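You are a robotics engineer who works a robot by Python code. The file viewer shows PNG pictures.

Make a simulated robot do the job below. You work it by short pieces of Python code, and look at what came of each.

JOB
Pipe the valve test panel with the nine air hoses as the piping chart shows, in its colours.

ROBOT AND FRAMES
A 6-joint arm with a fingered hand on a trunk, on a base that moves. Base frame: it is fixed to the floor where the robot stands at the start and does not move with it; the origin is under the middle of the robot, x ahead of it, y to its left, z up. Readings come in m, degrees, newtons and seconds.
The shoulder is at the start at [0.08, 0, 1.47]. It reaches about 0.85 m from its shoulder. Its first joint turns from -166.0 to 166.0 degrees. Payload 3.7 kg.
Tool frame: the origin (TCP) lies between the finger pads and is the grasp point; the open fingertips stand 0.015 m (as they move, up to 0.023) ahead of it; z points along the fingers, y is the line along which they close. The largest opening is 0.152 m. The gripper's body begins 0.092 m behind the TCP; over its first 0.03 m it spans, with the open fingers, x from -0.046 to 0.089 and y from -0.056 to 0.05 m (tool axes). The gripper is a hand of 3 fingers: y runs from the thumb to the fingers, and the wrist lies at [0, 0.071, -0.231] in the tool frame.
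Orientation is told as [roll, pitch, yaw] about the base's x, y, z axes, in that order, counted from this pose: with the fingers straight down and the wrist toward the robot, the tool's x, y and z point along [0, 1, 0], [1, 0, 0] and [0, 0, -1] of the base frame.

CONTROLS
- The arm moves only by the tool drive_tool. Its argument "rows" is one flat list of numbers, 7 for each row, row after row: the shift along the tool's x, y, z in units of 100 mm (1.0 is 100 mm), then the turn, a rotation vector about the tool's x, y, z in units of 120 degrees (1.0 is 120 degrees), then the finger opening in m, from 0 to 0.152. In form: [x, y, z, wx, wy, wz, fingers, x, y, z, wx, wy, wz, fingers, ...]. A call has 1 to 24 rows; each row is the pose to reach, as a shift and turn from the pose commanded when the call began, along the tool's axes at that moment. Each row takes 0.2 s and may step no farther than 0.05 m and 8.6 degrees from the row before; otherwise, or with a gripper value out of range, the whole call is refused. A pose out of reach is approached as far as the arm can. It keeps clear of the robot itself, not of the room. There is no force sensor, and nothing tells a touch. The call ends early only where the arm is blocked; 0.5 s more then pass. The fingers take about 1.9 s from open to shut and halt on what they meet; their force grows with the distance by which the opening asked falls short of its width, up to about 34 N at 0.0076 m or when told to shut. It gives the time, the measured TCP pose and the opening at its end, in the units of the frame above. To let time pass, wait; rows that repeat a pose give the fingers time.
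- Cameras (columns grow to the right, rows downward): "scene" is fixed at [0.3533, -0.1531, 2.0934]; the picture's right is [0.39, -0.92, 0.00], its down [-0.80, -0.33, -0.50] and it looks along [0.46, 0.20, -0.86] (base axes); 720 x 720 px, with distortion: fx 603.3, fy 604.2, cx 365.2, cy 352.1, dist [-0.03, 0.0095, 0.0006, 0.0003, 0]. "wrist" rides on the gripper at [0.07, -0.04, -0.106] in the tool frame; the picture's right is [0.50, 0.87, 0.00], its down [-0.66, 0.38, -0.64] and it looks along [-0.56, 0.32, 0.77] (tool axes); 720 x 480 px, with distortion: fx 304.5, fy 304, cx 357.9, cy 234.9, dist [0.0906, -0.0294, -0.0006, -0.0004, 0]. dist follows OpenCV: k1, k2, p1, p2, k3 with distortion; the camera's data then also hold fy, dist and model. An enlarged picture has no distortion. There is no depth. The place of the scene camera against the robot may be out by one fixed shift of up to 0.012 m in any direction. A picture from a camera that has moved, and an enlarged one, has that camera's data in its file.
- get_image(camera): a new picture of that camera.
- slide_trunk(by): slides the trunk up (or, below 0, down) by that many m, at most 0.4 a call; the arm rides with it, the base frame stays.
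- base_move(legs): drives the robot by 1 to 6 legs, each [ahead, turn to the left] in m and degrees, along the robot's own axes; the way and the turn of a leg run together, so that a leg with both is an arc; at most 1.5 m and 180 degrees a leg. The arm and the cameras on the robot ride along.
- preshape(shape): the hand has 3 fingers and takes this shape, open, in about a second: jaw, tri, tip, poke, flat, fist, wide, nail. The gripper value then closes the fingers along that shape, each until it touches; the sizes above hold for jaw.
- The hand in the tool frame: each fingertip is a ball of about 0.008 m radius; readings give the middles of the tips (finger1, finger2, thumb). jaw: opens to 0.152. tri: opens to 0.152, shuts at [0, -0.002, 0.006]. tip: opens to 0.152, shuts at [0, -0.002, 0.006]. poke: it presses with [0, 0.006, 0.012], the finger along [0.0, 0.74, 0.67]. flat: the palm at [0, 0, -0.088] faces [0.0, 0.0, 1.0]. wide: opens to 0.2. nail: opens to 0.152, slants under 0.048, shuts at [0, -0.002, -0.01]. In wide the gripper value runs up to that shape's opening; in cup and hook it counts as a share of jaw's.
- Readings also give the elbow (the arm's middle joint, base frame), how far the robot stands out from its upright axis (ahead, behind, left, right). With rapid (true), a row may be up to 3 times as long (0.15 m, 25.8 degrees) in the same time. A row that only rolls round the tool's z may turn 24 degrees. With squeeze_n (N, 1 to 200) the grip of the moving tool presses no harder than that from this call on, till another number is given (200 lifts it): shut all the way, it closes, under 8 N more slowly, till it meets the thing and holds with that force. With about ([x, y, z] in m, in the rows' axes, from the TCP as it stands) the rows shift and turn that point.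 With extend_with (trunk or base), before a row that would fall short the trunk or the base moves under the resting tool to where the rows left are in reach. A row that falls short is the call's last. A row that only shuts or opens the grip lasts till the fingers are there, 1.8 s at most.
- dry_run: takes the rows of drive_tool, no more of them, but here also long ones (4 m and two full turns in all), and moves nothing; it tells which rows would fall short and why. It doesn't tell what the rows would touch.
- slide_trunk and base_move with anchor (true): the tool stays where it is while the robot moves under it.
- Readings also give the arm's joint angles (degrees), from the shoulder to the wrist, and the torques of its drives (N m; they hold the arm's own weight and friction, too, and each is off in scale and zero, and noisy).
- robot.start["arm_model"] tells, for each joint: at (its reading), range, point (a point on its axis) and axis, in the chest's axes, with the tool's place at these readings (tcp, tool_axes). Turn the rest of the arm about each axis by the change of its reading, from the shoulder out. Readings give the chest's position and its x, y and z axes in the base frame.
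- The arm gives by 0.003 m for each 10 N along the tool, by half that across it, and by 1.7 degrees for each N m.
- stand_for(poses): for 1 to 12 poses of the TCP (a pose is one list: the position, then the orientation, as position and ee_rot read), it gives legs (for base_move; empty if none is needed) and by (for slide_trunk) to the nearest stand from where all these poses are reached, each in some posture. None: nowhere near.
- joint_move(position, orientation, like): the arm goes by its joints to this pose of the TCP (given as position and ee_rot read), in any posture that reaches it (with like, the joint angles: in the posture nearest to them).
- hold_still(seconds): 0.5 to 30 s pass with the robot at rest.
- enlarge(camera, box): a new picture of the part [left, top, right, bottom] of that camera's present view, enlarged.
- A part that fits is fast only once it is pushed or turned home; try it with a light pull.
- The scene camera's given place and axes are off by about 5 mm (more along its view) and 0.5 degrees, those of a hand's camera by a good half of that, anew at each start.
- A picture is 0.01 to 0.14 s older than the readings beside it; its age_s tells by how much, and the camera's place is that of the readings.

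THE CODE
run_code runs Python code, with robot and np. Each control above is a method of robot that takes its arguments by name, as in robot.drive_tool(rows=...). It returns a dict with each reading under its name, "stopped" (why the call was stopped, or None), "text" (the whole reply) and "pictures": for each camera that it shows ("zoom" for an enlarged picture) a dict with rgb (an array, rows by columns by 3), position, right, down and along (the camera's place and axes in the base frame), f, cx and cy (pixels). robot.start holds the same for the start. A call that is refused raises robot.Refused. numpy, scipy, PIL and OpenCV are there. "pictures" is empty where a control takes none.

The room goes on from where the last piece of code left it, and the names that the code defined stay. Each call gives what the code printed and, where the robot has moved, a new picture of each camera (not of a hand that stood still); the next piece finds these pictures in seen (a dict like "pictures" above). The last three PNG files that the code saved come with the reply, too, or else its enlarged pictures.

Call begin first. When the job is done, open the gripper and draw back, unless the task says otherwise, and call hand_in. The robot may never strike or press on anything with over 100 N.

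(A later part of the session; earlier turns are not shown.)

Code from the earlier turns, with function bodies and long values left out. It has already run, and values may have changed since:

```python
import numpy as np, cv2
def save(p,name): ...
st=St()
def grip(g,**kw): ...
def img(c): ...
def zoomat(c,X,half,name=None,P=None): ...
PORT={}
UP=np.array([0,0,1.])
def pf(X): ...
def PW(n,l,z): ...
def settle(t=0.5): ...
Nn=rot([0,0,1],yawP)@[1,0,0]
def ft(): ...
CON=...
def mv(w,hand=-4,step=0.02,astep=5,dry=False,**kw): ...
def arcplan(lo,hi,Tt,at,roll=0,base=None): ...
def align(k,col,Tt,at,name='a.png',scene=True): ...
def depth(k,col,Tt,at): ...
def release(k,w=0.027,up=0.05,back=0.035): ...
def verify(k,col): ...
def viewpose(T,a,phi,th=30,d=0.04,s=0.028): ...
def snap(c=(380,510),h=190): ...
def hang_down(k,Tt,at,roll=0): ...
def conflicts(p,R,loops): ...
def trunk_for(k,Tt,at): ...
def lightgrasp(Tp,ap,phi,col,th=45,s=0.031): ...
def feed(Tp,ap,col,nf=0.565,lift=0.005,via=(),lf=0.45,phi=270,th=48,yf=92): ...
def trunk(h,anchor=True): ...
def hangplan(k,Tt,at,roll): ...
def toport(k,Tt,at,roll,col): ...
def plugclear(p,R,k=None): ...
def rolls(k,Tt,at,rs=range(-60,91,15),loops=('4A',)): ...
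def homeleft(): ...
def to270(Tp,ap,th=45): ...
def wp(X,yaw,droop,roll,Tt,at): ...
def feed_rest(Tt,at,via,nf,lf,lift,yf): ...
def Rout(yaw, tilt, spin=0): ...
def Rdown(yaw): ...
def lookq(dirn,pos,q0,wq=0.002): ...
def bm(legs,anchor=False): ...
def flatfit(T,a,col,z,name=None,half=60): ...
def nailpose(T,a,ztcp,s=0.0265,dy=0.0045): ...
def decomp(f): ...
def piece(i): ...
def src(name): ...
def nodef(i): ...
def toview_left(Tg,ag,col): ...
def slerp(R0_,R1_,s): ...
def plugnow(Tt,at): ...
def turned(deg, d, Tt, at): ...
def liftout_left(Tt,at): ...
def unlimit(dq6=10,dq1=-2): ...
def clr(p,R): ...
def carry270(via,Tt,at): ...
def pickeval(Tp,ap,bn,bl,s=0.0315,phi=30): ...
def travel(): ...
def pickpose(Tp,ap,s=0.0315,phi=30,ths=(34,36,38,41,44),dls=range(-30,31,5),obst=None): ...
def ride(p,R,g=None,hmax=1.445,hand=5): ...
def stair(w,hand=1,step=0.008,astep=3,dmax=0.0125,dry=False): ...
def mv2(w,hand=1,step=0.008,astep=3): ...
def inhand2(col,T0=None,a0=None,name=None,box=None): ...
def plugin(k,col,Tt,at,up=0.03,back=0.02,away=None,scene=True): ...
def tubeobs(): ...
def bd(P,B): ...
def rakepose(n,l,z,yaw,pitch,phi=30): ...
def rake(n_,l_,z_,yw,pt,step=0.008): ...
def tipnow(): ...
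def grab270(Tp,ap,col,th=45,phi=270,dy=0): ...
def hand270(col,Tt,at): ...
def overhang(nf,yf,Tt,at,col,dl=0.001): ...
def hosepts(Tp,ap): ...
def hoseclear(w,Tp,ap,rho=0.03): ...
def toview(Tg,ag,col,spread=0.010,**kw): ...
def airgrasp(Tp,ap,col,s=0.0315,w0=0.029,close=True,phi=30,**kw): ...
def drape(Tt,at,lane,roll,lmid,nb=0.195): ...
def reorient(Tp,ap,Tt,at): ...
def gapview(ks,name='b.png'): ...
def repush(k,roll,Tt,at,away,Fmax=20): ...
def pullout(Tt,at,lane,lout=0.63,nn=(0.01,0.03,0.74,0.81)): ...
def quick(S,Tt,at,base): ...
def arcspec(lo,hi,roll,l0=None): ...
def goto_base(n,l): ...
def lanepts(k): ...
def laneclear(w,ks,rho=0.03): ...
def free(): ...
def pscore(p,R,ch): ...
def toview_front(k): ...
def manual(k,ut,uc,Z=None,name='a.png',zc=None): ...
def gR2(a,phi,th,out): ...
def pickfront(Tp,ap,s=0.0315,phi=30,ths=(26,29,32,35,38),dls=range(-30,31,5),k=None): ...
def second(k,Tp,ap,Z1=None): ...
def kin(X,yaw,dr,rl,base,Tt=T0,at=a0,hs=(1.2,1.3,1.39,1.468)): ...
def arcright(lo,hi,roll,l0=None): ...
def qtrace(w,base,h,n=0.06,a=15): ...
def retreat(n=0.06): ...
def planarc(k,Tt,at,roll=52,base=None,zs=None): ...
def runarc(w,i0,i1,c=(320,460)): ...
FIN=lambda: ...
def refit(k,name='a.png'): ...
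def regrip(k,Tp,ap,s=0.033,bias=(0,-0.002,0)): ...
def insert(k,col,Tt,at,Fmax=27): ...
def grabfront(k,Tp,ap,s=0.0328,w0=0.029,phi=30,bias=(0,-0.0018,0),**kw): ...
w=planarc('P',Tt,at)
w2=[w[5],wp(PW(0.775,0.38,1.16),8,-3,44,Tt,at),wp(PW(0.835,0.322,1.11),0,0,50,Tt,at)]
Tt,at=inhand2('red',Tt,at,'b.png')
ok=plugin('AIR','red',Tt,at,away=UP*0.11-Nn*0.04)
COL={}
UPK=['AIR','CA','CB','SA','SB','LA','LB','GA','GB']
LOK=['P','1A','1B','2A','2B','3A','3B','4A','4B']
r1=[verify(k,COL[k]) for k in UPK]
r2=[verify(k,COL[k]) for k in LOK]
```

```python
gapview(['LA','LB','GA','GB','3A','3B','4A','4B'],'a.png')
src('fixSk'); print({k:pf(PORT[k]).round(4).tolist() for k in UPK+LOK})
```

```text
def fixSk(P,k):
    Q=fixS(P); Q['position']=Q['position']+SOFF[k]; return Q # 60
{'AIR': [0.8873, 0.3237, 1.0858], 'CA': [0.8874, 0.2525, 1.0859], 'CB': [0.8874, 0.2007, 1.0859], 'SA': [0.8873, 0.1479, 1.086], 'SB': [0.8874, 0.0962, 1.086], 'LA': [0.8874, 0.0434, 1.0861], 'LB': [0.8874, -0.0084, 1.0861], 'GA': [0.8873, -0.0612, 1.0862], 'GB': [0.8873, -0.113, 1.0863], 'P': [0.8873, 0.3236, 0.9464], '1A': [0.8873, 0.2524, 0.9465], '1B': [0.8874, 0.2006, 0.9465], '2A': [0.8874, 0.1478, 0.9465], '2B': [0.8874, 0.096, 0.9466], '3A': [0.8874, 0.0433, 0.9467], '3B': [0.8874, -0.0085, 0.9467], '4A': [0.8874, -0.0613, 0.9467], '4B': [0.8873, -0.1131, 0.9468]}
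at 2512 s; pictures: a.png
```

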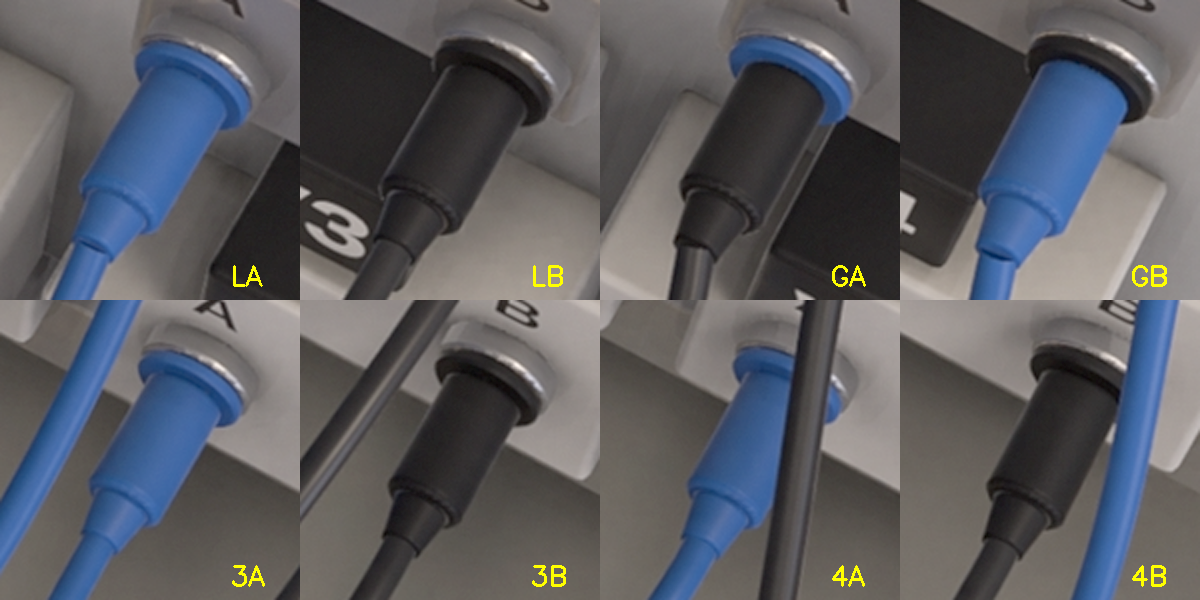

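```python
bm([[-0.12,0]]); grip(0.10,quiet=True,squeeze_n=200); robot.hold_still(seconds=8)
Z=zoomat('scene',PW(0.79,0.10,1.0),150); save(cv2.resize(Z['rgb'],(1080,1080),interpolation=cv2.INTER_CUBIC),'a.png')
s0=robot.start['pictures']['scene']['rgb']; s1=img('scene')['rgb']
save(np.hstack([s0,s1]),'b.png')
print(pf(st.p), st.r['grip_width'])
```

```text
base [-0.0578  0.2357  1.4616] [-0.0261, 0.2408, -7.4] None tcp [0.4786 0.2401 1.0775]
[0.4781 0.24   1.0777] 0.0984
at 2523 s; pictures: scene, wrist, a.png, b.png
```

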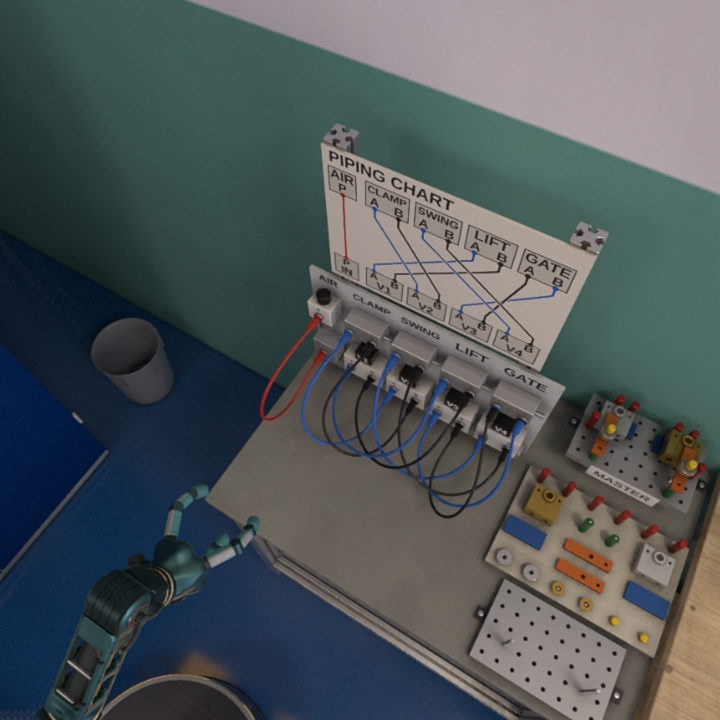

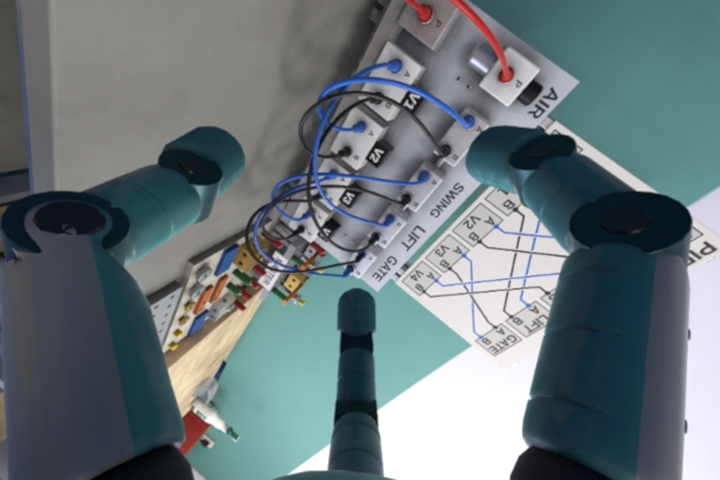

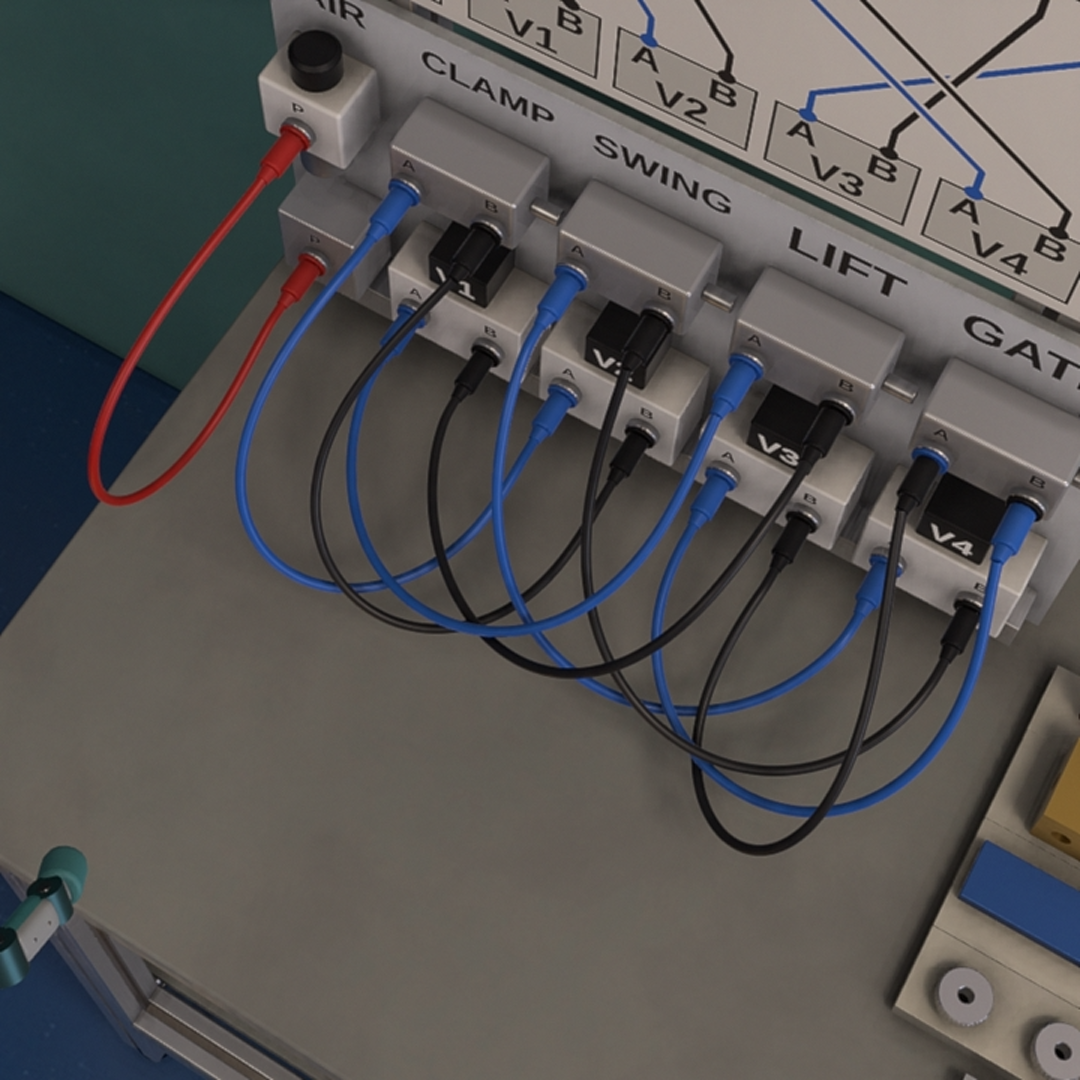

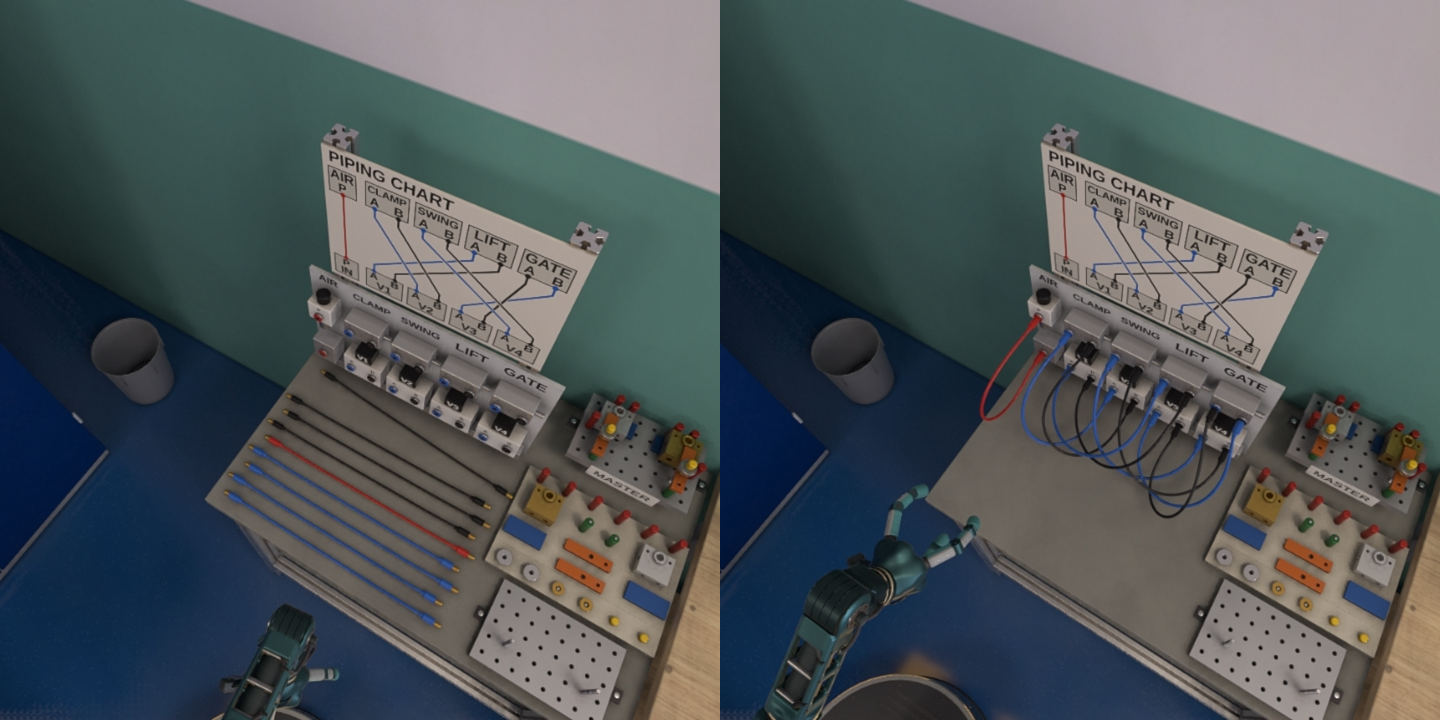

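Request:
hand_in()

```text
Handed in.
```

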